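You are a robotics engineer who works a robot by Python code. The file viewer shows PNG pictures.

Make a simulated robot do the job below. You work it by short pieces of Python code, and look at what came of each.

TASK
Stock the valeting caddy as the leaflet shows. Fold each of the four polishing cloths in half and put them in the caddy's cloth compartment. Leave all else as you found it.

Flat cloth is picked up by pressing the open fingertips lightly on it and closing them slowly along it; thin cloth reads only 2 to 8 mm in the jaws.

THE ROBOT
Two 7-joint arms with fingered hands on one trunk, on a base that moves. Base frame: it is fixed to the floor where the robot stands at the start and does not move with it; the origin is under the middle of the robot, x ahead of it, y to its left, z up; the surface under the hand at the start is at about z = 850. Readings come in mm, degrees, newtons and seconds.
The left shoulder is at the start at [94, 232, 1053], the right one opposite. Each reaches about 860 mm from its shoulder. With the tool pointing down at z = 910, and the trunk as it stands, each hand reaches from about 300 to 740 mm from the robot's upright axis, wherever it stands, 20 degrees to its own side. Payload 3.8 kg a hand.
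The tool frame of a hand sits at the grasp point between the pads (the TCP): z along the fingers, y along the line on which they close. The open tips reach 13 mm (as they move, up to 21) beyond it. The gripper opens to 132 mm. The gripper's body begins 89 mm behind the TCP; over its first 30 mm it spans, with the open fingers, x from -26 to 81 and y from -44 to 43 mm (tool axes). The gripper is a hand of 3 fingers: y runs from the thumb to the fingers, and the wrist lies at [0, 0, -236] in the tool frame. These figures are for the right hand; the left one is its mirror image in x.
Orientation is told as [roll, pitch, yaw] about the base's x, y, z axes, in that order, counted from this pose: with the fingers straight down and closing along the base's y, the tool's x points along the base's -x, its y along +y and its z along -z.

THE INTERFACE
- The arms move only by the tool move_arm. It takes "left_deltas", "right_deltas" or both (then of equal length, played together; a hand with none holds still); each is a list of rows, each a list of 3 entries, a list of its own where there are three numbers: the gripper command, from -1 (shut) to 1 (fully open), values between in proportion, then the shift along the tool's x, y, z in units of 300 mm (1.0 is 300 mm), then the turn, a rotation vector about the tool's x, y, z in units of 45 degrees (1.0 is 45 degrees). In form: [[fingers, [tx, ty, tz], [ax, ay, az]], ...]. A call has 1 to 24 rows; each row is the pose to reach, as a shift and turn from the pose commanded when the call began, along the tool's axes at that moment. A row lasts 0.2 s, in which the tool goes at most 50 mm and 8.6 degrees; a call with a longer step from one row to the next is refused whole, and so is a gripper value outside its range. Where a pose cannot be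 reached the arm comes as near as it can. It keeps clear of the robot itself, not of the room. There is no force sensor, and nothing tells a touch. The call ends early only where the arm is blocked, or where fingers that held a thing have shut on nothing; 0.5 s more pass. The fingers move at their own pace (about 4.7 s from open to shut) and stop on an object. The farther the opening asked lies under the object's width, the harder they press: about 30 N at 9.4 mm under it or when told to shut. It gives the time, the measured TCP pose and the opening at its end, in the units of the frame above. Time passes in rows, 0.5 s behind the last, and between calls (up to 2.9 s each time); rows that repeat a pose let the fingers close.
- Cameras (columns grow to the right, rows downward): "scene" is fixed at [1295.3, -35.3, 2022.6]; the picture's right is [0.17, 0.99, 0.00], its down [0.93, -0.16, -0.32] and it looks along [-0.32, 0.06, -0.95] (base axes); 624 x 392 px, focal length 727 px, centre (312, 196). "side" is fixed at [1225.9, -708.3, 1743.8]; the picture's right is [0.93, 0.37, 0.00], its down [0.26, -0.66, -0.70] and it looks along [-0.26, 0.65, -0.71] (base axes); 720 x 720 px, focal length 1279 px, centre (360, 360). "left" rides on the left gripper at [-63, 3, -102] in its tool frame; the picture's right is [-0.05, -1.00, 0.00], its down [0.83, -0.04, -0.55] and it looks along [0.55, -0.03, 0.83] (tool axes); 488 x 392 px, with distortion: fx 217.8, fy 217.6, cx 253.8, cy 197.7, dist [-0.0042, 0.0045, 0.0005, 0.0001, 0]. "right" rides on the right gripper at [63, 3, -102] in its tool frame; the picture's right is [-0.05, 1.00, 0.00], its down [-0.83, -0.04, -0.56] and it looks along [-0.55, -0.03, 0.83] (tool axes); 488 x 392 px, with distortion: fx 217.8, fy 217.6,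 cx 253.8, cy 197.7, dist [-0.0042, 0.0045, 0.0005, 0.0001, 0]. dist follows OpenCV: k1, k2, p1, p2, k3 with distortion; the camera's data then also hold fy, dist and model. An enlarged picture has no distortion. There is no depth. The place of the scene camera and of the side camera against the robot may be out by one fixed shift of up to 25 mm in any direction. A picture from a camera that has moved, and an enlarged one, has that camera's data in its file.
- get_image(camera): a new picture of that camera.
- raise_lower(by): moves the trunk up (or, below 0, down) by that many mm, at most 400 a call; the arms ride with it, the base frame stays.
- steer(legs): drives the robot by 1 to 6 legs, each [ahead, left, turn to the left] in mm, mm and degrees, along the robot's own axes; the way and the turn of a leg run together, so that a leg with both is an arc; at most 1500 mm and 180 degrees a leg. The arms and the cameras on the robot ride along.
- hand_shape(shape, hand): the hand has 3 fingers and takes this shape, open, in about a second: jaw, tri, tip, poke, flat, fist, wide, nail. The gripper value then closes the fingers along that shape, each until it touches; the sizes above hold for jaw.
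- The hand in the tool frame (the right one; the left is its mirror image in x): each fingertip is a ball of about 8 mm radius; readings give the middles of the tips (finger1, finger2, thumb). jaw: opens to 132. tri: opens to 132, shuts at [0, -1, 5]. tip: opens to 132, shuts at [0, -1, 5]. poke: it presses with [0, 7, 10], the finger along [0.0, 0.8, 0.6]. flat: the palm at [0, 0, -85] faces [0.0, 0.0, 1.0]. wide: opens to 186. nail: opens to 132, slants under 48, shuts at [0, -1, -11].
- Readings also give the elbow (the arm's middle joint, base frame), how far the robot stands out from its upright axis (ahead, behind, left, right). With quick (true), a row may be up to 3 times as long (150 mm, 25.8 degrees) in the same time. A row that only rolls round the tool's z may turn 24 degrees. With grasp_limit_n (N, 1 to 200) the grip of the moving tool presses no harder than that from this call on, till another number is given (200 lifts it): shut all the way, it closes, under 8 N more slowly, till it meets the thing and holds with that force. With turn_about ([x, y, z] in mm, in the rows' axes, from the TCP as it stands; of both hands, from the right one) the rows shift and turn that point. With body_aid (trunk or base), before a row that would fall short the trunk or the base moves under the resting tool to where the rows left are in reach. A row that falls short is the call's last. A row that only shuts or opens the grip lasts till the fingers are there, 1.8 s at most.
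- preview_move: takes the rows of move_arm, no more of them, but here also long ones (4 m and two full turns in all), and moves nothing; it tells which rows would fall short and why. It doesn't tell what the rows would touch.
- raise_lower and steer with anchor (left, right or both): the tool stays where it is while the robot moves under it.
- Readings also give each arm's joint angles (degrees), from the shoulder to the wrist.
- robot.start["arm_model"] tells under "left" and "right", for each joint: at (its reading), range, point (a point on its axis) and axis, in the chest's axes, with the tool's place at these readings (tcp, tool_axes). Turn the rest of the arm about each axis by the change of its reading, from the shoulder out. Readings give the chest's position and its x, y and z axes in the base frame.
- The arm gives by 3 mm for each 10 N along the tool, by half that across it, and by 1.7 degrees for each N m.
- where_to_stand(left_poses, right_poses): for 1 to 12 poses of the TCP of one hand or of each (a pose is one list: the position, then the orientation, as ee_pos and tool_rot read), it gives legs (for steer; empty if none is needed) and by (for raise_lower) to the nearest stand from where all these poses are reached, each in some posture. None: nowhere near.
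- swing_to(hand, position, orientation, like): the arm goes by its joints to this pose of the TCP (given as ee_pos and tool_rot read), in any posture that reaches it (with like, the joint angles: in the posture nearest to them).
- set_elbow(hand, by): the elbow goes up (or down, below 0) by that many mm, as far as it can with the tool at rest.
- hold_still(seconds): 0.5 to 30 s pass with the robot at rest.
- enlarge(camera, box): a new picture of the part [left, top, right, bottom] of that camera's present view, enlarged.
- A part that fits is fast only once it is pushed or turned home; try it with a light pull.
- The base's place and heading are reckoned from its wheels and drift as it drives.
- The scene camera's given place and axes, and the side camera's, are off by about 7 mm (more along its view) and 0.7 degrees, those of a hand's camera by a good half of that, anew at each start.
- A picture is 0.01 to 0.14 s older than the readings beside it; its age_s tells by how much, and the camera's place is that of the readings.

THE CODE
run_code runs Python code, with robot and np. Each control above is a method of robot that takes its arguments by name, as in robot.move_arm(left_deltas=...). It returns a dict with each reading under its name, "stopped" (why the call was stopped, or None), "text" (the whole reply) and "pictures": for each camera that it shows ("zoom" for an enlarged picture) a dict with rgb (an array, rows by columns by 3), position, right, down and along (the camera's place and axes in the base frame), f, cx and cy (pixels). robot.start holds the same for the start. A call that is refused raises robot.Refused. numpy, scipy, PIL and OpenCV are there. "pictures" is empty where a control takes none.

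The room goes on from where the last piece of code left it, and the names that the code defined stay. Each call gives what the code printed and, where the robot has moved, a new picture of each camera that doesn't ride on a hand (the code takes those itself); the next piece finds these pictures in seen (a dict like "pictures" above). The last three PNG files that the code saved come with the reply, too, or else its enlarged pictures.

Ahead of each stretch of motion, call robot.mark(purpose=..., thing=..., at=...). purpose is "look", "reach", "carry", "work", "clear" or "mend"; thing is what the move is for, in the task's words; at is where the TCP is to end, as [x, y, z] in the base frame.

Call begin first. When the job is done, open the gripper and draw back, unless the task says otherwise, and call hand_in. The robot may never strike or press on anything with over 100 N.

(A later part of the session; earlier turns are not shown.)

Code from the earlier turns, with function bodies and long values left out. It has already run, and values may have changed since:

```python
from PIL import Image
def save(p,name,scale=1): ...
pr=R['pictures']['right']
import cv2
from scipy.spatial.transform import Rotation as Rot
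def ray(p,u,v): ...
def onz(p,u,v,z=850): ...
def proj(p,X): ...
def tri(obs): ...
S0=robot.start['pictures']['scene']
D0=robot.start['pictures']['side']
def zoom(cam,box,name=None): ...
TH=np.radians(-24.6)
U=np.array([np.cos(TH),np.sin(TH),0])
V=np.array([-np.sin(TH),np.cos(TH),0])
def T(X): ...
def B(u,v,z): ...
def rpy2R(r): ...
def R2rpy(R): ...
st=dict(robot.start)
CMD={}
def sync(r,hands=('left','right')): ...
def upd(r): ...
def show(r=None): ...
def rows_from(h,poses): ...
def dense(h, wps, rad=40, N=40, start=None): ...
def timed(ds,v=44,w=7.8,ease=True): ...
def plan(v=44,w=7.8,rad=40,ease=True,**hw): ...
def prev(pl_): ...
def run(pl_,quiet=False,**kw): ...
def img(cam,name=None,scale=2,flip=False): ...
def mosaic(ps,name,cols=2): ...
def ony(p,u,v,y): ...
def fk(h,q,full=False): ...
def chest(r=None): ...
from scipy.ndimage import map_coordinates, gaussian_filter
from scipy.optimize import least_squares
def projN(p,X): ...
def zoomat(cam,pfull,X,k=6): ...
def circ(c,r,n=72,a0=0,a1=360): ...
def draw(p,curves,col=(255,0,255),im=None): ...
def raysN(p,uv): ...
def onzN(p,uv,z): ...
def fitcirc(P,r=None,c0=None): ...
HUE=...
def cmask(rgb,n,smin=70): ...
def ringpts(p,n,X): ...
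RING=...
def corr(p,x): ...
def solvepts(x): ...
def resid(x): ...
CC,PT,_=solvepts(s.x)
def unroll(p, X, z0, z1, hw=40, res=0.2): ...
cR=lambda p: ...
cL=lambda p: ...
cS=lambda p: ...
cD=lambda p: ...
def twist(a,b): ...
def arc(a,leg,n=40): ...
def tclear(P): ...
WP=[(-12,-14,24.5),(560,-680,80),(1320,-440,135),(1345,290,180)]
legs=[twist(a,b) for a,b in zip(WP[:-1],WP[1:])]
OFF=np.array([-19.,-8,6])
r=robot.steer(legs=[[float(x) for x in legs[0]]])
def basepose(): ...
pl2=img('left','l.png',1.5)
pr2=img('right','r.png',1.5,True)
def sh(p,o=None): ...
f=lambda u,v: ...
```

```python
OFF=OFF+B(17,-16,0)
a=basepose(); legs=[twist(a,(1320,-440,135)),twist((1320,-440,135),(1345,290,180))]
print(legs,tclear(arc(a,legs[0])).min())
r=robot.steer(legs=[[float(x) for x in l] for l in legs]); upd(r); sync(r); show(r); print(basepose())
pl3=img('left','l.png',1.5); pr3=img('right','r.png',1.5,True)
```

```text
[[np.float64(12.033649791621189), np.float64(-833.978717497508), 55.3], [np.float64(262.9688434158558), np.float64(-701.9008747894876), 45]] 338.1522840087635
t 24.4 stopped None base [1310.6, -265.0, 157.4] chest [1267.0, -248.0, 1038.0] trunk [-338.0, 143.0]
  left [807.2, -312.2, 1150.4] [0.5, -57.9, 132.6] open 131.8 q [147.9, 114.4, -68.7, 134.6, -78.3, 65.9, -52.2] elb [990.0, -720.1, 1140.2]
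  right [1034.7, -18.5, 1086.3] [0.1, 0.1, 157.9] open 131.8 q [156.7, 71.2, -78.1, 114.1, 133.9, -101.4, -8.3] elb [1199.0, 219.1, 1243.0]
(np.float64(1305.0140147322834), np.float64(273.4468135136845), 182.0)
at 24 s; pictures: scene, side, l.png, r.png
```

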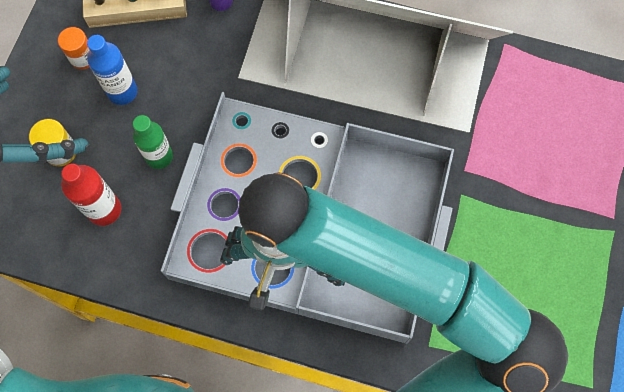

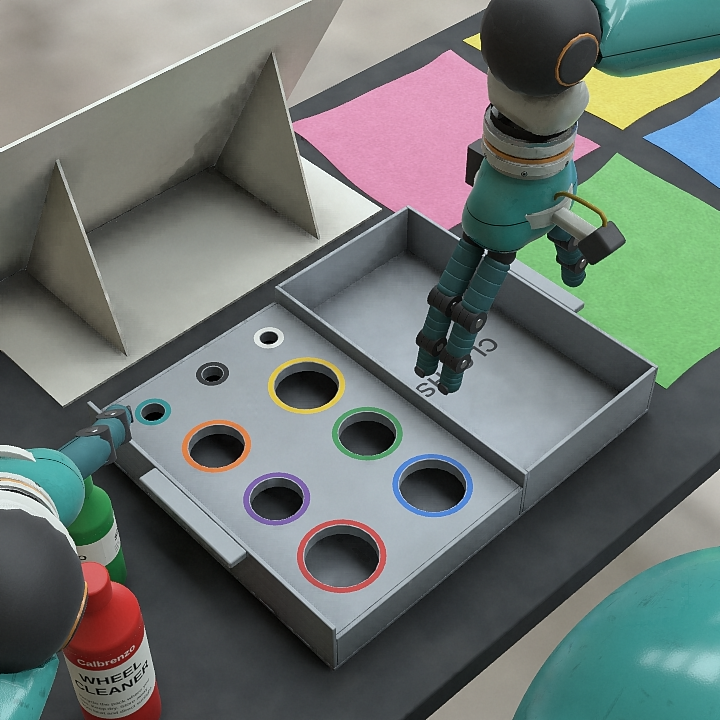

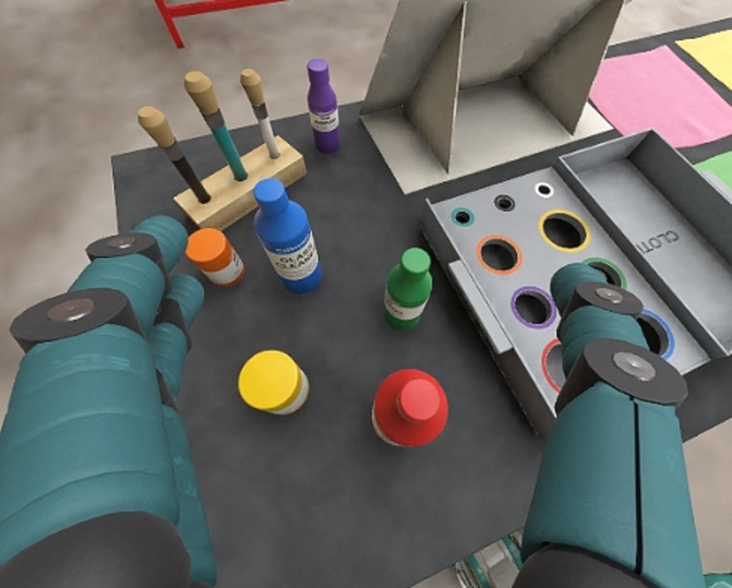

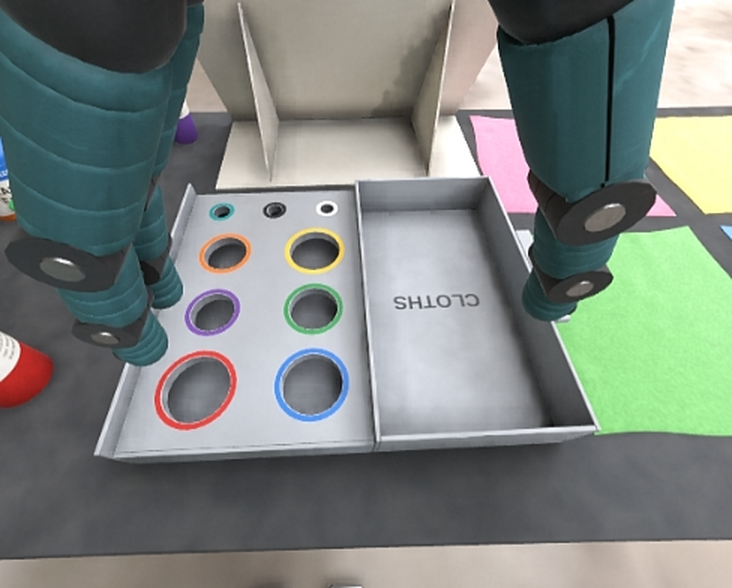

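```python
WB=[np.eye(3),OFF.copy()]     # world = R @ base + t
def toW(p):
    q=dict(p); q['position']=WB[0]@np.array(p['position'])+WB[1]
    for k in('right','down','along'): q[k]=WB[0]@np.array(p[k])
    return q
def apply(p,R,t):
    q=dict(p); q['position']=R@np.array(p['position'])+t
    for k in('right','down','along'): q[k]=R@np.array(p[k])
    return q
def rough(p,obs):
    def f(x):
        R=Rot.from_euler('z',x[3],degrees=True).as_matrix(); t=np.array(p['position'])+x[:3]-R@p['position']
        q=apply(p,R,t); return np.concatenate([projN(q,X)[0]-uv for X,uv in obs])
    s=least_squares(f,np.zeros(4)); x=s.x; R=Rot.from_euler('z',x[3],degrees=True).as_matrix()
    print('rough',x,np.abs(s.fun).max()); return [R,np.array(p['position'])+x[:3]-R@p['position']]
RC={n:B(u,v,900) for n,(u,v,r_) in RING.items()}
WB=rough(pr3,[(RC['red'],f(195,389)),(RC['blue'],f(311,383)),(RC['teal'],f(222,212)),(RC['white'],f(326,209)),(RC['orange'],f(225,252))])
def edgepts(p,c,r,n,search=2.5,N=72,a0=0,a1=360,inner=True):
    # outer edge of a coloured ring / disc: sub-pixel, radial search in the plane of the circle
    a=np.radians(np.linspace(a0,a1,N,endpoint=False)); dirs=np.c_[np.cos(a),np.sin(a),0*a]; s=np.arange(-search,search,.05)
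    P_=(np.array(c)+dirs[:,None,:]*(r+s)[None,:,None]).reshape(-1,3); uv=projN(p,P_).reshape(N,len(s),2)
    H,W=p['rgb'].shape[:2]; im=cv2.GaussianBlur(p['rgb'].astype(np.float32),(0,0),.7); m=cmask(p['rgb'],n,50); out=[]
    for i in range(N):
        q=uv[i]
        if q.min()<3 or q[:,0].max()>W-3 or q[:,1].max()>H-3: continue
        pr_=np.stack([map_coordinates(im[...,k],[q[:,1]-.5,q[:,0]-.5],order=1) for k in range(3)],1)
        mm=m[q[:,1].astype(int),q[:,0].astype(int)]; k=np.where(mm[:-1]&~mm[1:])[0]
        if not len(k): continue
        k=k[-1]; px=np.linalg.norm(q[-1]-q[0])/len(s); w=max(3,int(3.5/px))
        if k-w<0 or k+w>=len(s): continue
        A,Bc=pr_[k-w],pr_[k+w]; dd=A-Bc
        if dd@dd<400: continue
        if inner and (Bc.max()-Bc.min()>45 or Bc.mean()<95): continue
        t=np.clip((pr_[k-w:k+w+1]-Bc)@dd/(dd@dd),0,1); kk=k-w+t.sum()-.5
        out.append([np.interp(kk,np.arange(len(s)),q[:,0]),np.interp(kk,np.arange(len(s)),q[:,1])])
    return np.array(out).reshape(-1,2)
def pnp(cam,pfull,names,verbose=True,k=None,search=3.0):
    # pfull: full picture, already roughly in the world; returns the rigid fix (R,t) and the zooms (raw)
    zs={}
    for n in names:
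        d=(RC[n]-pfull['position'])@pfull['along']; kk=k or float(np.clip(300/(pfull['f']*2*(RING[n][2]+14)/d),1,6))
        zs[n]=zoomat(cam,pfull,RC[n],kk)
    return zs
def same(z,p):
    q=dict(z)
    for k in('position','right','down','along'): q[k]=np.array(p[k])
    return q
def solvecam(p,zs,searches=(5,2),prior=(20,2.),verbose=True):
    x=np.zeros(6)
    for se in searches:
        E={n:edgepts(same(z,corr(p,x)),RC[n],RING[n][2],n,se) for n,z in zs.items()}; E={n:e for n,e in E.items() if len(e)>8}
        def f(y):
            q=corr(p,y); return np.concatenate([(np.linalg.norm(onzN(same(zs[n],q),e,900)-RC[n],axis=1)-RING[n][2]+.05)/.15 for n,e in E.items()]+[y[:3]/prior[0],y[3:]/prior[1]])
        s=least_squares(f,x,loss='cauchy'); x=s.x
    if verbose: print('cam fix',np.round(x,2).tolist(),{n:len(e) for n,e in E.items()},'med %.2f'%(np.median(abs(s.fun))*.15))
    return corr(p,x),x
zsR=pnp('right',toW(pr3),list(RING)); prW,x=solvecam(toW(pr3),zsR)
print('right cam',T(prW['position']))
WBl=rough(pl3,[(RC['teal'],(462/1.5,216/1.5)),(RC['white'],(544/1.5,190/1.5)),(RC['orange'],(498/1.5,254/1.5)),(RC['purple'],(534/1.5,307/1.5)),(RC['yellow'],(565/1.5,230/1.5))])
zsL=pnp('left',apply(pl3,*WBl),['teal','black','white','orange','yellow','purple','blue','red']); plW,x=solvecam(apply(pl3,*WBl),zsL)
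def rigid(p,q):
    A=np.array([p[k] for k in('right','down','along')]).T; Bm=np.array([q[k] for k in('right','down','along')]).T
    R=Rot.from_matrix(Bm@np.linalg.inv(A)).as_matrix(); return R,np.array(q['position'])-R@p['position']
for p,q in((pr3,prW),(pl3,plW)):
    R,t=rigid(p,q); x,y,h=st['robot x, y, heading']; print(np.round(np.degrees(Rot.from_matrix(R).as_rotvec()),2).tolist(),T(R@np.array([1000,-150,1000])+t),'axis',T(R@np.array([x,y,1000])+t))
print(st['left_fingertips'])
def tipsB(h):
    return np.array(st[h+'_ee_pos'])+np.array(st[h+'_fingertips'])@rpy2R(st[h+'_tool_rot']).T
def sph(p,c,r,n=40):
    d=c-p['position']; d/=np.linalg.norm(d); a=np.cross(d,[0,0.3,1]); a/=np.linalg.norm(a); b=np.cross(d,a); t=np.linspace(0,2*np.pi,n); return c+r*(np.outer(np.cos(t),a)+np.outer(np.sin(t),b))
ims=[]
for h,p in(('left',pl3),('right',pr3)):
    tp=tipsB(h)
    for c in((tp[0]+tp[1])/2,tp[2]):
        z=zoomat(h,p,c,4); ims.append(draw(z,[sph(z,t,8) for t in tp]))
mosaic(ims,'a.png')
```

```text
rough [ 37.7 -18.1   6.6  -2.1] 0.7152026750301843
cam fix [-1.75, -2.02, 2.42, 0.19, -0.41, -0.05] {'red': 71, 'blue': 72, 'purple': 72, 'green': 72, 'orange': 67, 'yellow': 64, 'teal': 59, 'black': 71, 'white': 67} med 0.14
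right cam [1051.5  410.1 1196.7]
rough [24.  -4.8 -1.1 -2.1] 0.5799853180876511
cam fix [-1.43, -1.99, 2.88, -0.03, -0.09, -0.1] {'teal': 71, 'black': 69, 'white': 62, 'orange': 64, 'yellow': 64, 'purple': 65, 'blue': 28, 'red': 25} med 0.14
[0.19, -0.41, -2.15] [1008.8  279.3 1008. ] axis [1339.7  291.6 1009.8]
[-0.03, -0.09, -2.17] [1004.9  280.7 1001.9] axis [1335.9  292.9 1002.5]
[[-12.1, 74.8, 4.4], [11.5, 74.1, 5.1], [0.3, -74.6, 4.0]]
at 24 s; pictures: a.png
```

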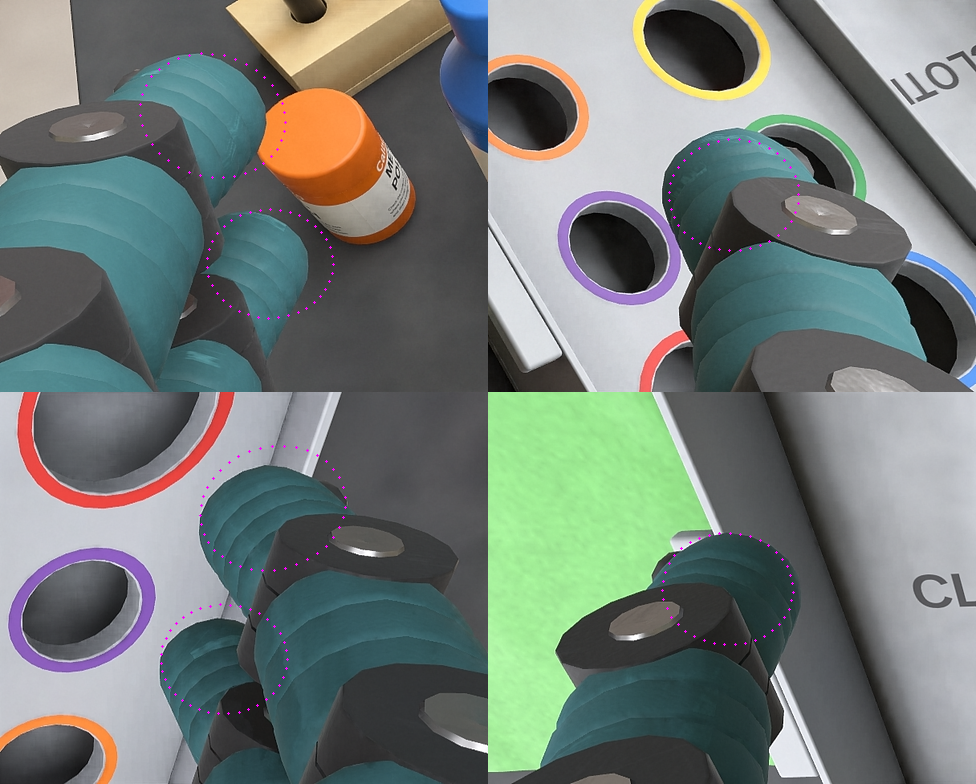

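```python
REG={}
def setreg(h,praw,pW,at=None):
    # base->world for this hand: turn about z only, matched at the camera's place
    R,t=rigid(praw,pW); yaw=Rot.from_matrix(R).as_rotvec()[2]; Rz=Rot.from_euler('z',yaw).as_matrix()
    a=np.array(praw['position']) if at is None else np.array(at); REG[h]=[Rz,R@a+t-Rz@a]
setreg('left',pl3,plW); setreg('right',pr3,prW)
def wb(h,t): R,o=REG[h]; return R.T@(B(*t)-o)          # table coordinates -> base frame
def bw(h,X): R,o=REG[h]; return T(R@np.array(X)+o)
def RT(h,yaw,pitch=0,roll=0):
    return REG[h][0].T@Rot.from_euler('z',TH).as_matrix()@rpy2R([roll,pitch,yaw])
def G(op): return op/66-1
def W(h,t,yaw=None,op=None,pitch=0,roll=0): return (wb(h,t),None if yaw is None else RT(h,yaw,pitch,roll),None if op is None else G(op))
def mark(purpose,thing,h,t): robot.mark(purpose=purpose,thing=thing,at=wb(h,t).round(1).tolist())
# refine the things' places with this left view
for n,uv in [('redcap',(417.5,401)),('bluecap',(269,192)),('greencap',(416,258)),('purplecap',(318,64))]:
    print(n,T(onz(plW,uv[0]/1.5,uv[1]/1.5,PT[n][2])),T(PT[n]))
print(bw('left',st['left_ee_pos']),bw('right',st['right_ee_pos']))
P=plan(left=[W('left',(924.5,74,1075),180,52)],right=[W('right',(905,700,1050),270,None)],w=7)
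prev(P)
```

```text
redcap [ 925.2   72.5 1037.2] [ 924.5   73.9 1037.2]
bluecap [ 709.7   28.9 1025.4] [ 709.1   28.6 1025.4]
greencap [807.1 134.  996.7] [809.4 132.6 996.7]
purplecap [479.  146.5 983.9] [487.6 145.5 983.9]
[ 888.1   57.2 1152.2] [ 989.6  412.9 1095.3]
14 rows; every row is in reach
left fingertips at the last pose, as now bent (base frame): [[808.0, -374.0, 1068.0], [830.0, -383.0, 1068.0], [876.0, -241.0, 1069.0]]
right fingertips at the last pose, as now bent (base frame): [[1139.0, 262.0, 1036.0], [1130.0, 240.0, 1036.0], [997.0, 308.0, 1037.0]]
at 24 s; pictures: scene, side
```

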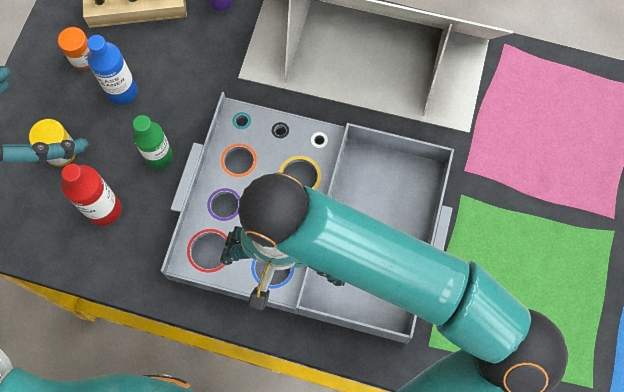

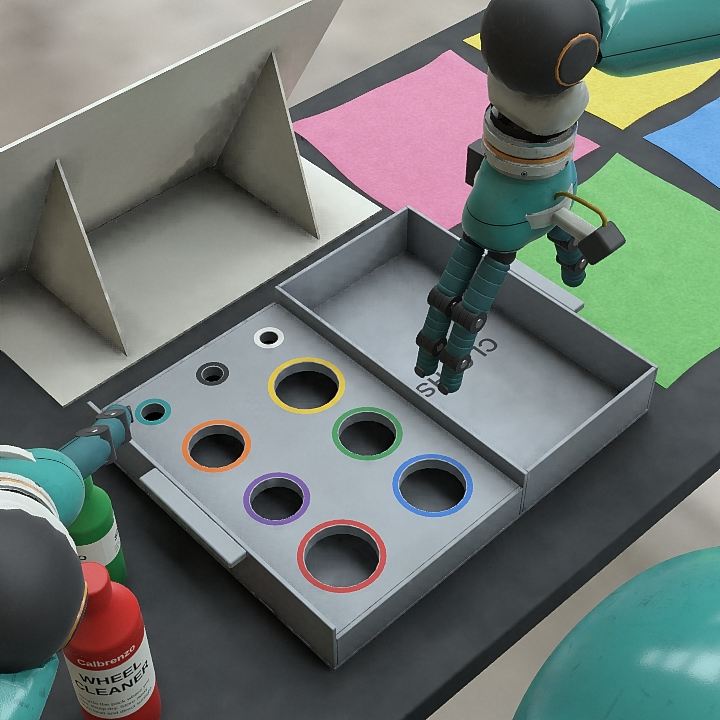

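```python
mark('reach','red bottle (wheel cleaner)','left',(924.5,74,1030))
r=run(P)
print(st['left_fingertips'])
pL=img('left','l.png',2); pR=img('right','r.png',1.5,True)
```

```text
left err [-0.7  1.  -0.7] [ 0.1 -0.   0.2]
right err [0.3 0.6 0.2] [-0.2 -0.2 -0.2]
t 27.7 stopped None base [1310.6, -264.9, 157.4] chest [1266.9, -247.9, 1038.5] trunk [-338.0, 143.0]
  left [846.5, -309.5, 1072.5] [-0.1, 0.0, 157.8] open 52.4 q [146.6, 82.2, -76.0, 108.8, -55.4, 108.3, -25.0] elb [883.9, -586.1, 1199.1]
  right [1066.4, 279.7, 1041.2] [0.3, -0.1, -112.6] open 131.8 q [129.0, 102.5, -68.7, 99.0, 111.6, -114.0, -148.8] elb [1334.0, 293.1, 1146.8]
[[-11.7, 33.9, 5.7], [12.4, 34.0, 4.8], [0.3, -35.9, 3.8]]
at 28 s; pictures: scene, side, l.png, r.png
```

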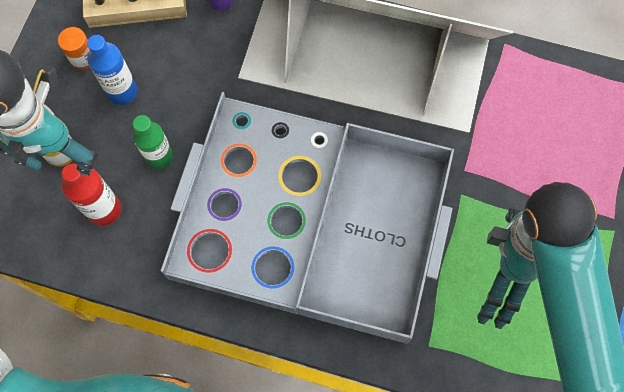

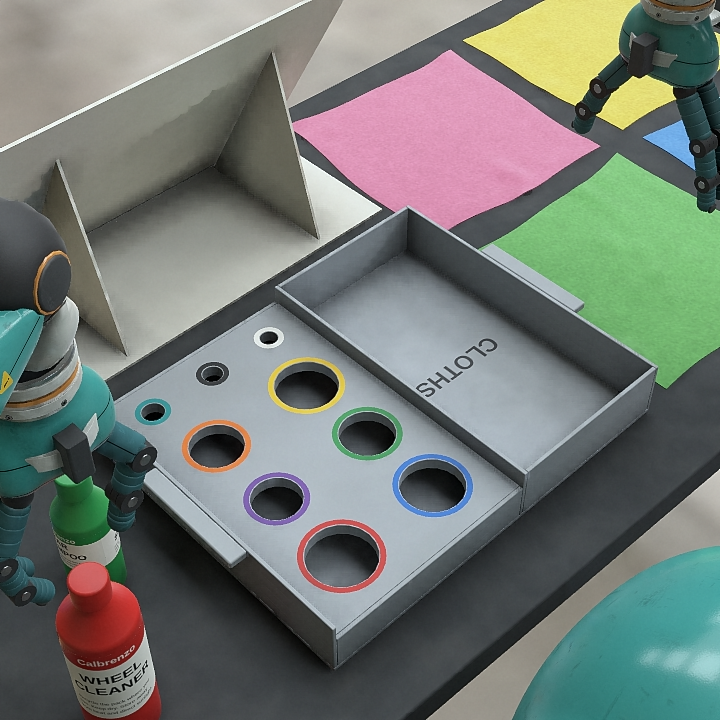

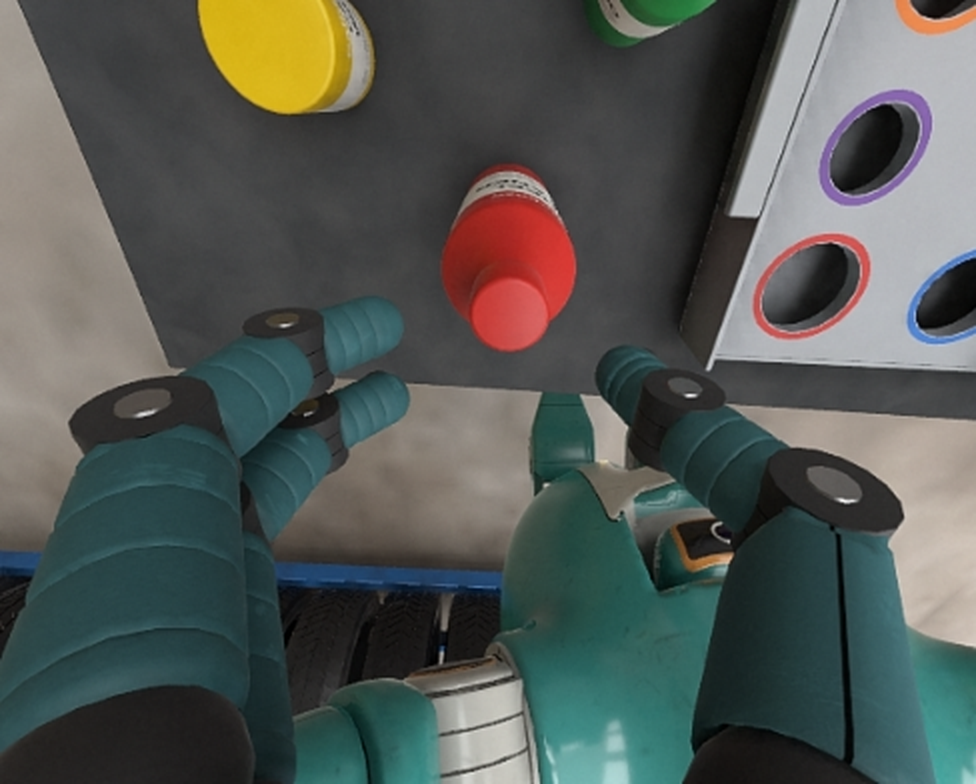

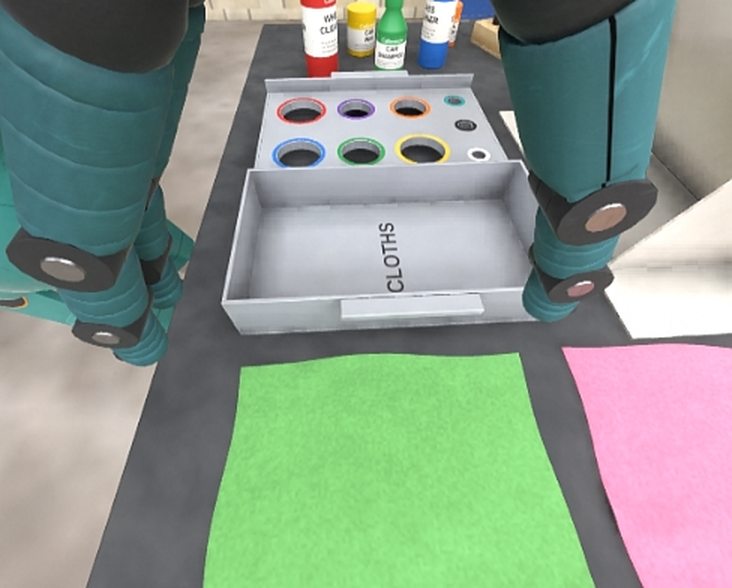

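```python
def inW(h,p): return apply(p,*REG[h])
pw=inW('left',pL)
zs=pnp('left',pw,['red','purple','orange','blue']); pw2,x=solvecam(pw,zs)
zc=zoomat('left',pw,B(924.5,74,990),3.5); tp=tipsB('left')
zf=zoomat('left',pL,(tp[0]+tp[1])/2,4); zt=zoomat('left',pL,tp[2],4)
q=same(zc,pw2)
mosaic([draw(q,[circ(B(924.5,74,1036),14),circ(B(924.5,74,984),29),circ(B(924.5,74,858),29,36,)]),zc,draw(zf,[sph(zf,t,8) for t in tp]),draw(zt,[sph(zt,t,8) for t in tp])],'a.png')
zd=zoomat('side',cD(D0),B(924.5,74,1060),3.5); tw=[REG['left'][0]@t+REG['left'][1] for t in tp]
Image.fromarray(draw(cD(zd),[sph(cD(zd),t,8) for t in tw])).save('b.png')
zs_=zoomat('scene',cS(S0),B(924.5,74,1060),5)
Image.fromarray(draw(cS(zs_),[sph(cS(zs_),t,8) for t in tw])).save('c.png')
```

```text
cam fix [3.7, -2.48, 0.46, 0.04, 0.03, 0.09] {'red': 70, 'purple': 72, 'orange': 18, 'blue': 40} med 0.12
at 28 s; pictures: a.png, b.png, c.png
```

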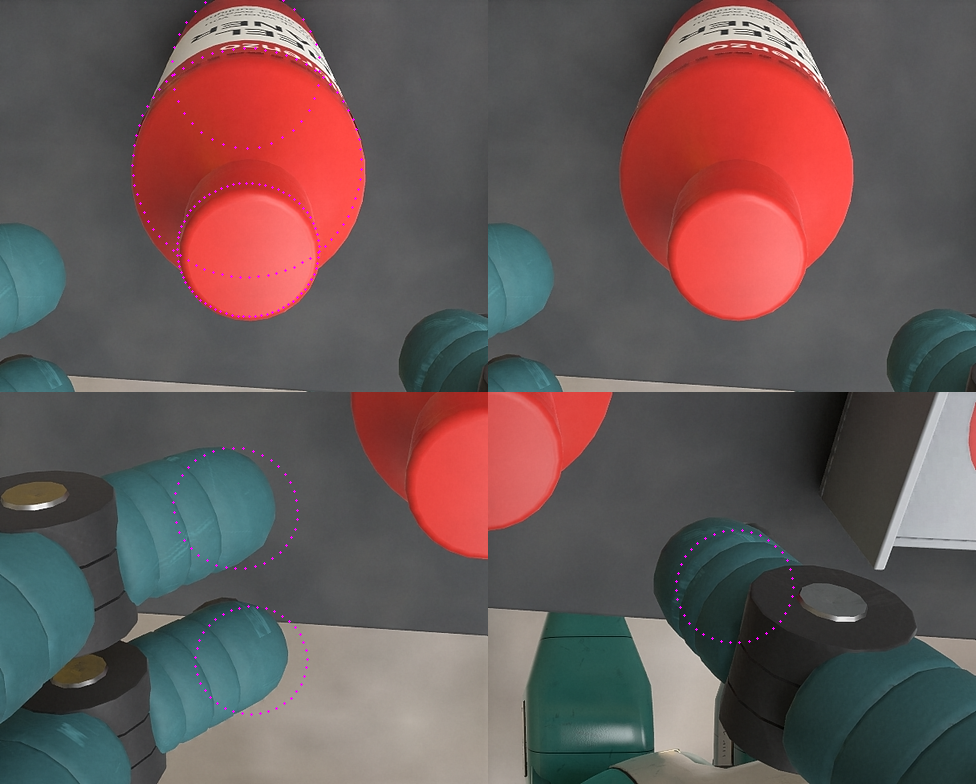

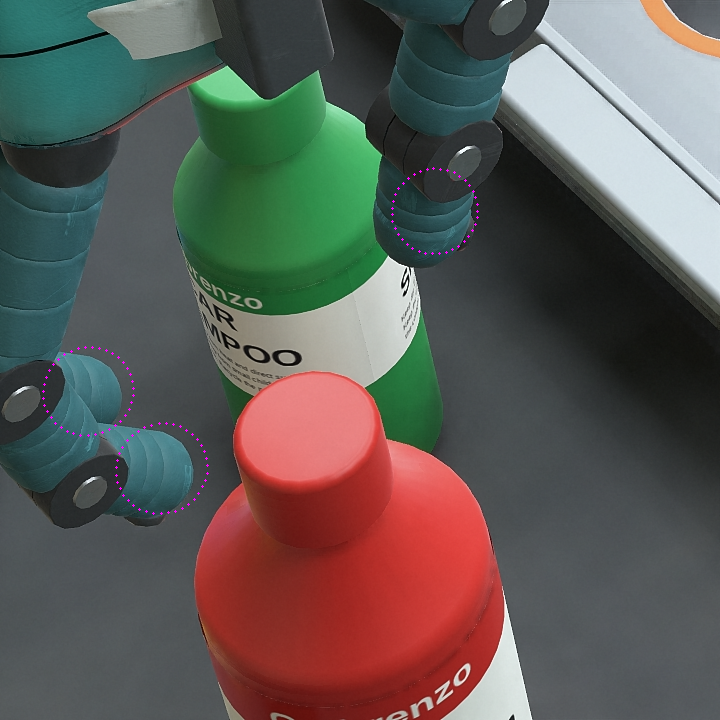

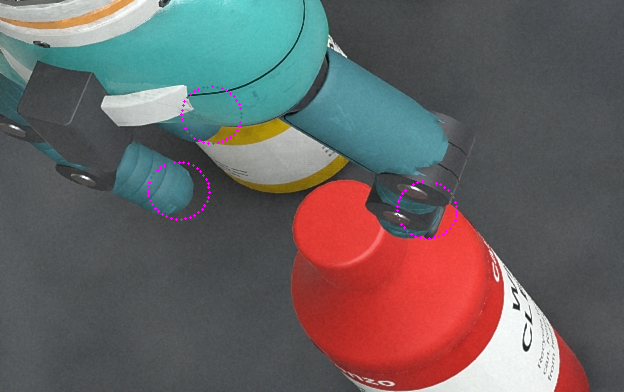

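```python
HE={'left':np.array([0.,-2.8,0]),'right':np.array([0.,0,0])}
def he(h,p):
    q=dict(p); q['position']=np.array(p['position'])+rpy2R(st[h+'_tool_rot'])@HE[h]; return q
setreg('left',he('left',pL),pw2)
print('tcp now',bw('left',st['left_ee_pos']),'cmd',bw('left',CMD['left'][0]))
def hold(h,n,g=None): return [(CMD[h][0],CMD[h][1],CMD[h][2] if g is None else g)]*n
P=plan(left=[W('left',(925,73.8,1030.5),180,44)],v=22)
r=run(P,quiet=True)
print('tcp now',bw('left',st['left_ee_pos']),st['left_opening'],st['left_fingertips'])
pL=img('left'); tp=tipsB('left')
zc=zoomat('left',pL,st['left_ee_pos'],2.5); zd=zoomat('side',cD(D0),B(924.5,74,1030),5)
q=inW('left',he('left',zc))
mosaic([draw(he('left',zc),[sph(zc,t,8) for t in tp],im=draw(q,[circ(B(925,73.8,1036),14)],(0,255,0))),zd],'a.png')
```

```text
tcp now [ 927.8   71.3 1074.7] cmd [ 928.9   70.6 1075.5]
tcp now [ 925.1   74.2 1030.6] 45.0 [[-11.8, 30.2, 5.3], [11.7, 29.9, 5.2], [1.1, -31.7, 3.6]]
at 29 s; pictures: scene, side, a.png
```

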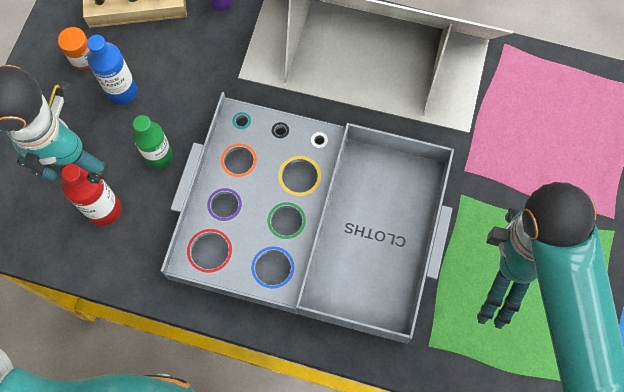

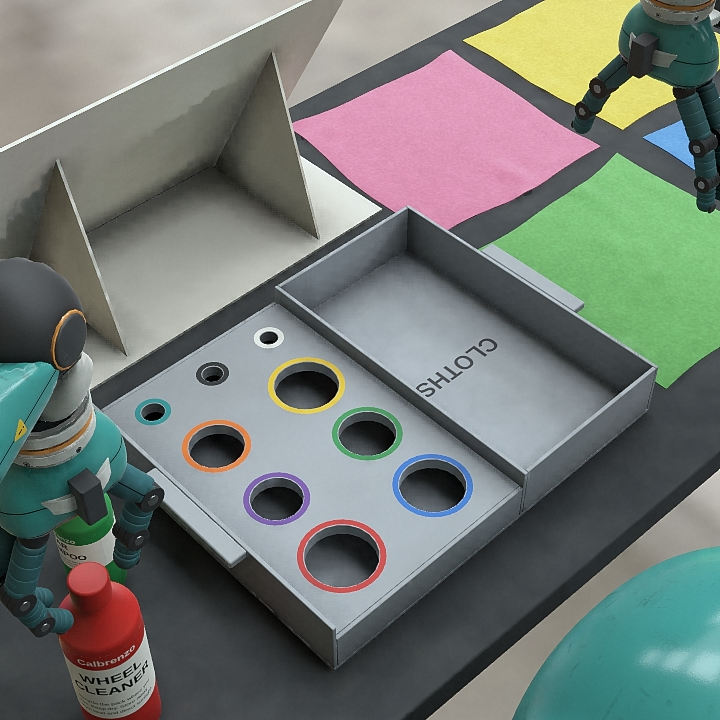

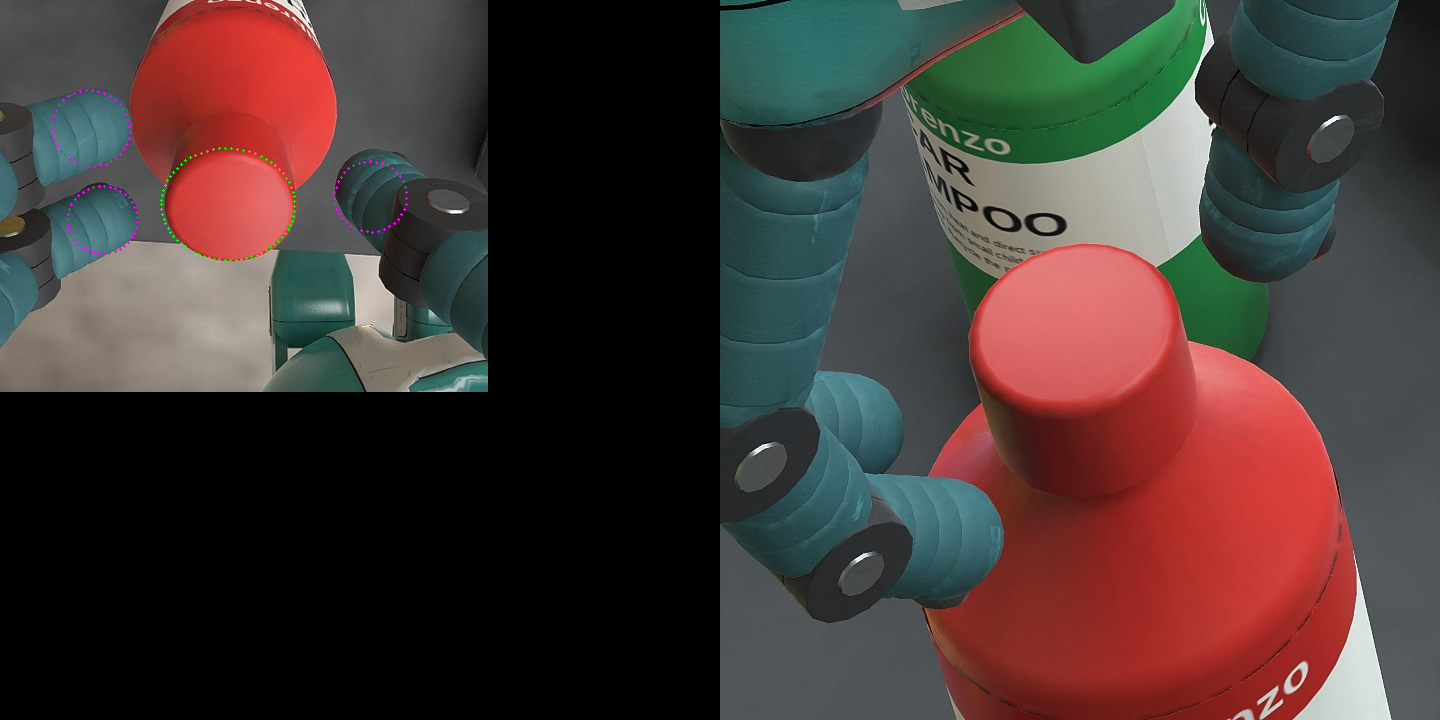

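```python
r=run({'left':hold('left',1,-1.)},grasp_limit_n=25)
print(r['text'][:300]); print(st['left_fingertips'])
pL=img('left'); tp=tipsB('left')
zc=zoomat('left',pL,np.array(st['left_ee_pos'])+[0,0,-40],2.2); zd=zoomat('side',cD(D0),B(924.5,74,1010),4.2)
q=inW('left',he('left',zc))
mosaic([draw(he('left',zc),[sph(zc,t,8) for t in tp],im=draw(q,[circ(B(925,73.8,1036),14),circ(B(925,73.8,858),29)],(0,255,0))),draw(cD(zd),[circ(PT['redcap']-[0,0,1],14),circ(PT['redcap']-[0,0,54],29)])],'a.png')
```

```text
left err [ 0.1  0.4 -0.4] [ 0.1 -0.   0.2]
t 30.9 stopped None base [1310.6, -264.9, 157.4] chest [1266.7, -247.7, 1037.6] trunk [-338.0, 143.0]
  left [845.0, -305.7, 1027.9] [-0.1, 0.0, 157.7] open 20.5 q [143.8, 83.8, -79.3, 114.3, -58.3, 101.9, -24.7] elb [882.1, -592.9, 1187.1]
  right [1066.3, 279.5, 1041.2] [0.2, -0.1, -112.6] open 131.8 q [129.2, 102.5, -68.6, 98.9, 111.6, -114.2, -148.7] elb [1334.1, 292.9, 1145.9]
time_s: 30.9
left_ee_pos: [845.0, -305.7, 1027.9]
left_tool_rot: [-0.1, 0.0, 157.7]
left_opening: 20.5
left_shape: jaw
left_fingertips: [[-10.9, 14.2, 5.2], [12.4, 17.2, 4.9], [0.0, -19.0, 3.8]]
left_joint angles: [143.8, 83.8, -79.3, 114.3, -58.3, 101.9, -24.7]
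left_elbow: [882.1, -592.9, 1187.1]
r
[[-10.9, 14.2, 5.2], [12.4, 17.2, 4.9], [0.0, -19.0, 3.8]]
at 31 s; pictures: scene, side, a.png
```

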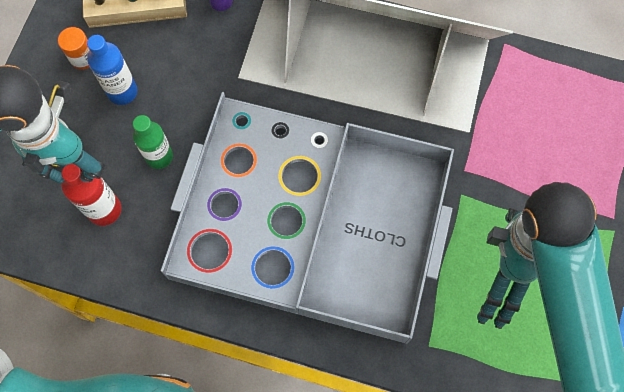

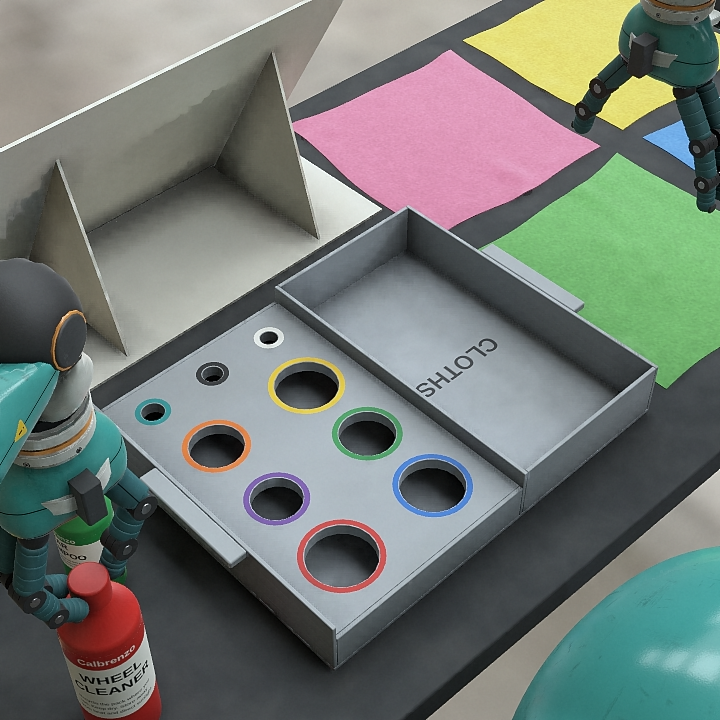

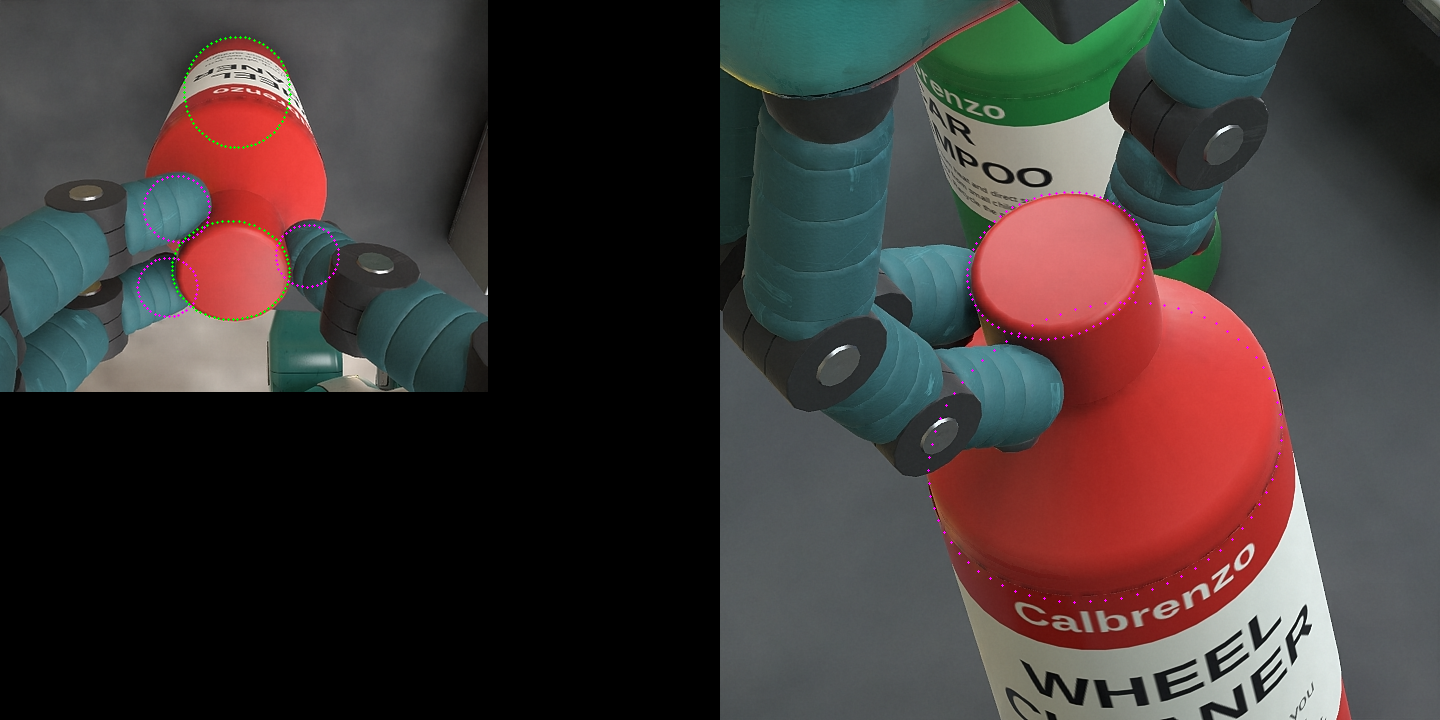

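```python
P=plan(left=[W('left',(925,73.8,1105)),W('left',(955,275,1105)),W('left',(955,275,1081))],v=34,rad=[35,20])
rr=prev(P)
if 'every row' in rr['text']:
    mark('carry','red bottle (wheel cleaner)','left',(955,275,1035))
    r=run(P); print(st['left_fingertips'])
    pL=img('left'); pw=inW('left',he('left',pL)); pR=img('right')
    zc=zoomat('left',pw,B(950,275,905),3.5); zs_=zoomat('scene',cS(S0),B(955,275,915),6); zd=zoomat('side',cD(D0),B(955,275,915),6); zr=zoomat('right',inW('right',pR),B(955,275,915),6)
    mosaic([zc,zs_,zr,cv2.resize(zd['rgb'],(392,392))],'a.png'); save(pL,'l.png',1.5)
```

```text
10 rows; every row is in reach
left fingertips at the last pose, as now bent (base frame): [[933.0, -140.0, 1074.0], [954.0, -152.0, 1074.0], [957.0, -114.0, 1075.0]]
left err [-0.6  0.7 -0.7] [0.1 0.1 0.3]
t 33.4 stopped None base [1310.5, -264.9, 157.4] chest [1266.7, -247.9, 1038.1] trunk [-338.0, 143.0]
  left [949.0, -131.0, 1078.1] [-0.1, -0.1, 157.8] open 19.8 q [154.6, 50.8, -78.4, 98.9, -51.6, 98.5, -4.5] elb [882.1, -416.1, 1251.9]
  right [1066.1, 279.3, 1041.5] [0.2, -0.1, -112.6] open 131.8 q [129.1, 102.5, -68.7, 99.0, 111.6, -114.1, -148.7] elb [1333.9, 293.1, 1147.2]
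[[-12.8, 13.9, 3.7], [11.5, 18.4, 4.8], [-0.2, -18.0, 3.5]]
at 33 s; pictures: scene, side, a.png, l.png
```

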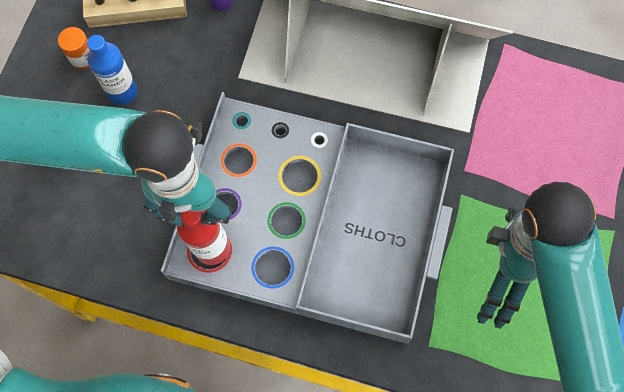

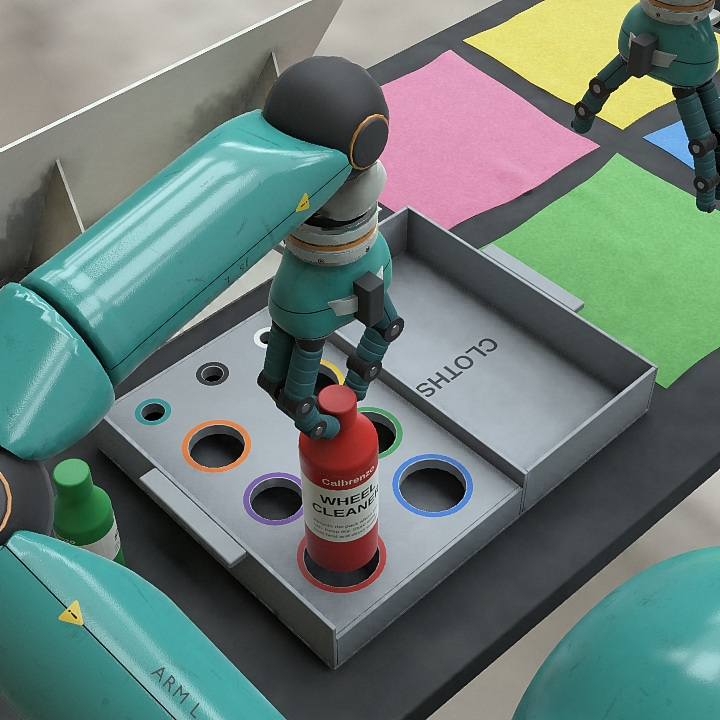

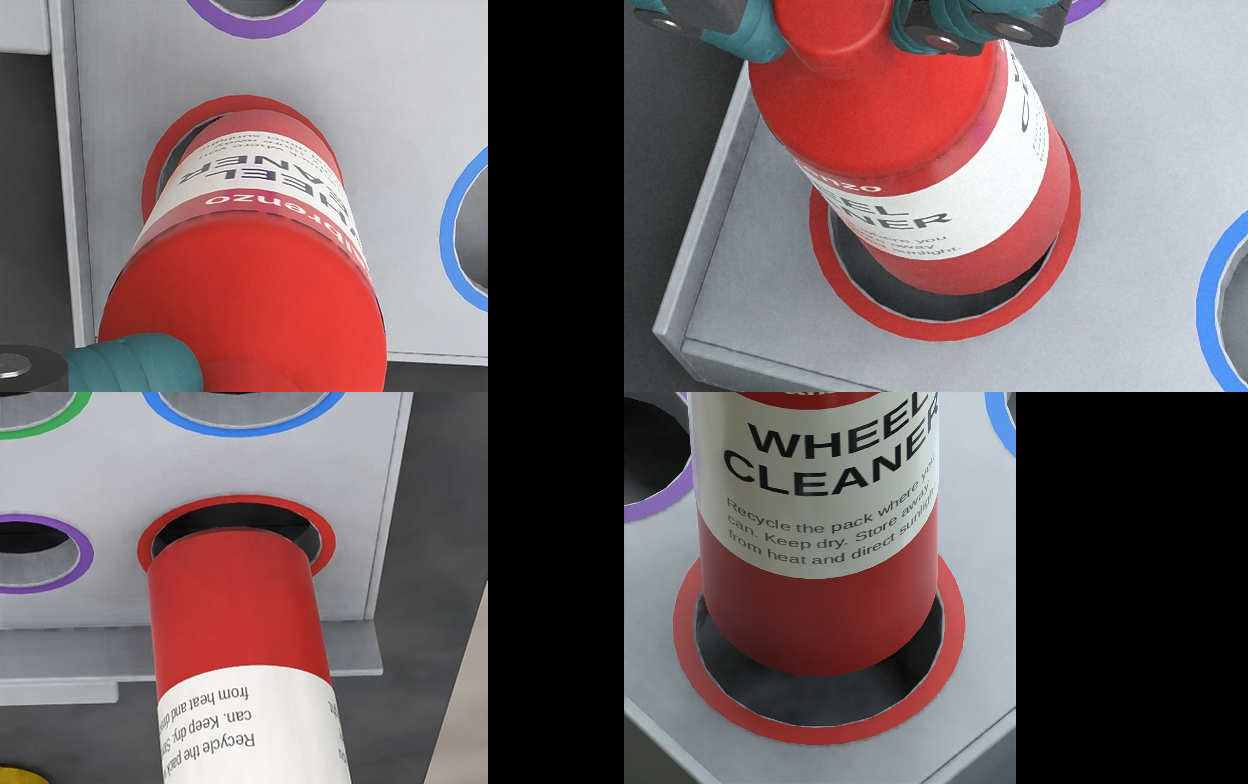

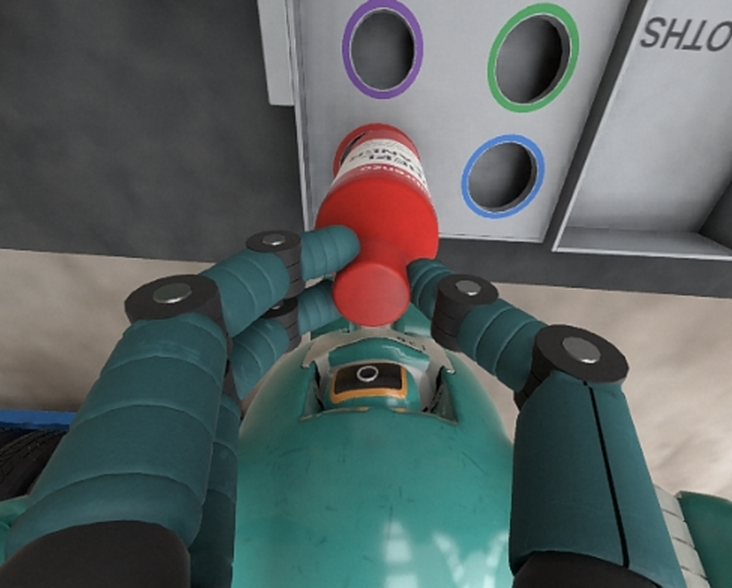

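```python
def cylprof(r,h,f=2.0):
    a=np.linspace(0,np.pi/2,4); return [(r-f+f*np.sin(t),f-f*np.cos(t)) for t in a]+[(r,z) for z in np.linspace(6,h,14)]
def poseM(x): return Rot.from_rotvec(np.radians(x[3]*U+x[4]*V)).as_matrix(),B(*x[:3])
def silh(p,prof,x,step=5):
    R,t=poseM(x); a=np.linspace(0,2*np.pi,120,endpoint=False)
    L=np.concatenate([np.c_[r*np.cos(a),r*np.sin(a),0*a+z] for r,z in prof]); uv=projN(p,L@R.T+t)
    idx=cv2.convexHull(uv.astype(np.float32),returnPoints=False)[:,0]; c=uv[idx].mean(0); out=[];zt=prof[-1][1]
    for i,j in zip(idx,np.roll(idx,-1)):
        if L[i,2]>=zt-1e-6 and L[j,2]>=zt-1e-6: continue
        d=uv[j]-uv[i]; l=np.linalg.norm(d)
        if l<1e-6: continue
        n=np.array([d[1],-d[0]])/l
        if n@(uv[i]-c)<0: n=-n
        k=max(1,int(l/step))
        for s in (np.arange(k)+.5)/k: out.append((L[i]*(1-s)+L[j]*s,n))
    return np.array([o[0] for o in out]),np.array([o[1] for o in out])
def inside_ok(col,name):
    hsv=cv2.cvtColor(np.clip(col,0,255).astype(np.uint8)[None],cv2.COLOR_RGB2HSV)[0].astype(int)
    if name=='black': return hsv[:,2]<95
    if name=='white': return (hsv[:,1]<60)&(hsv[:,2]>70)
    h,t=HUE[name]; return (abs((hsv[:,0]-h+90)%180-90)<=t+3)&(hsv[:,1]>70)
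def fitobj(views,name,prof,x0,searches=(5,3,1.5,.8),sig=(10,10,3,3,3),label=True,zmax=1e9):
    x=np.array(x0,float); ims=[cv2.GaussianBlur(p['rgb'].astype(np.float32),(0,0),1.0) for p in views]
    for se in searches:
        obs=[]
        for p,im in zip(views,ims):
            L,N=silh(p,prof,x); R,t=poseM(x); uv=projN(p,L@R.T+t); sc=p['f']/((t-p['position'])@p['along']); H,W_=im.shape[:2]
            s=np.arange(-se*sc-4,se*sc+4.01,.5); Q=uv[:,None,:]+N[:,None,:]*s[None,:,None]
            ok=(Q.min((1,2))>2)&(Q[...,0].max(1)<W_-2)&(Q[...,1].max(1)<H-2)&(L[:,2]<zmax); L,N,Q=L[ok],N[ok],Q[ok]
            if not len(L): continue
            C=np.stack([map_coordinates(im[...,k],[Q[...,1]-.5,Q[...,0]-.5],order=1) for k in range(3)],-1)
            g=np.linalg.norm(C[:,2:]-C[:,:-2],axis=2); g=np.pad(g,((0,0),(1,1)))
            ins=inside_ok(C.reshape(-1,3),name).reshape(C.shape[:2]); gi=np.zeros_like(g)
            gi[:,7:-7]=g[:,7:-7]*(ins[:,:-14] if name in('black','white') else ins[:,:-14]&~ins[:,14:])
            gi*=np.exp(-.5*(s/(se*sc))**2)[None]
            k=gi.argmax(1); good=gi.max(1)>4; ii=np.arange(len(k))
            obs.append((p,L[good],N[good],Q[ii,k][good],sc))
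        def f(y):
            R,t=poseM(y); return np.concatenate([((projN(p,L@R.T+t)-E)*N).sum(1)/sc/max(.2,se/5) if len(L) else [] for p,L,N,E,sc in obs]+[(y-x0)/np.array(sig)*3])
        s_=least_squares(f,x,loss='cauchy'); x=s_.x
    R,t=poseM(x); info=[(len(L),round(float(np.median(abs(((projN(p,L@R.T+t)-E)*N).sum(1)/sc))),2) if len(L) else None) for p,L,N,E,sc in obs]
    return x,info
def overlay(views,prof,x,name='a.png'):
    R,t=poseM(x); ims=[]
    for p in views:
        L,N=silh(p,prof,x,10); im=draw(p,[(L@R.T+t)[::2]],(0,255,0))
        ims.append(cv2.resize(im,(int(im.shape[1]*392/im.shape[0]),392),interpolation=cv2.INTER_AREA))
    mosaic(ims,name)
def locate(h,names,p=None):
    p=img(h) if p is None else p; pw=inW(h,he(h,p)); zs=pnp(h,pw,names); pw2,x=solvecam(pw,zs); return p,pw2
pL,pLw=locate('left',['purple','green','blue']); pR,pRw=locate('right',['purple','orange','yellow','green','blue','teal','white'])
views=[same(zc,pLw),cS(zs_),same(zr,pRw),cD(zd)]
prof=cylprof(29,120)
x,info=fitobj(views,'red',prof,[952,279,907,0,0]); print(np.round(x,2).tolist(),info); overlay(views,prof,x)
setreg('left',he('left',pL),pLw); print('tcp',bw('left',st['left_ee_pos']),'cmd',bw('left',CMD['left'][0]))
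```

```text
cam fix [-0.88, 2.24, -0.3, -0.39, -0.13, -0.05] {'purple': 60, 'green': 66, 'blue': 72} med 0.07
cam fix [1.3, -0.71, -0.41, 0.14, 0.03, -0.04] {'purple': 35, 'orange': 27, 'yellow': 40, 'green': 51, 'blue': 40, 'teal': 32, 'white': 51} med 0.13
[950.46, 279.56, 908.49, 1.46, 0.85] [(38, 0.25), (59, 0.11), (108, 0.13), (125, 0.07)]
tcp [ 952.4  277.  1080. ] cmd [ 953.3  276.6 1080.7]
at 33 s; pictures: a.png
```

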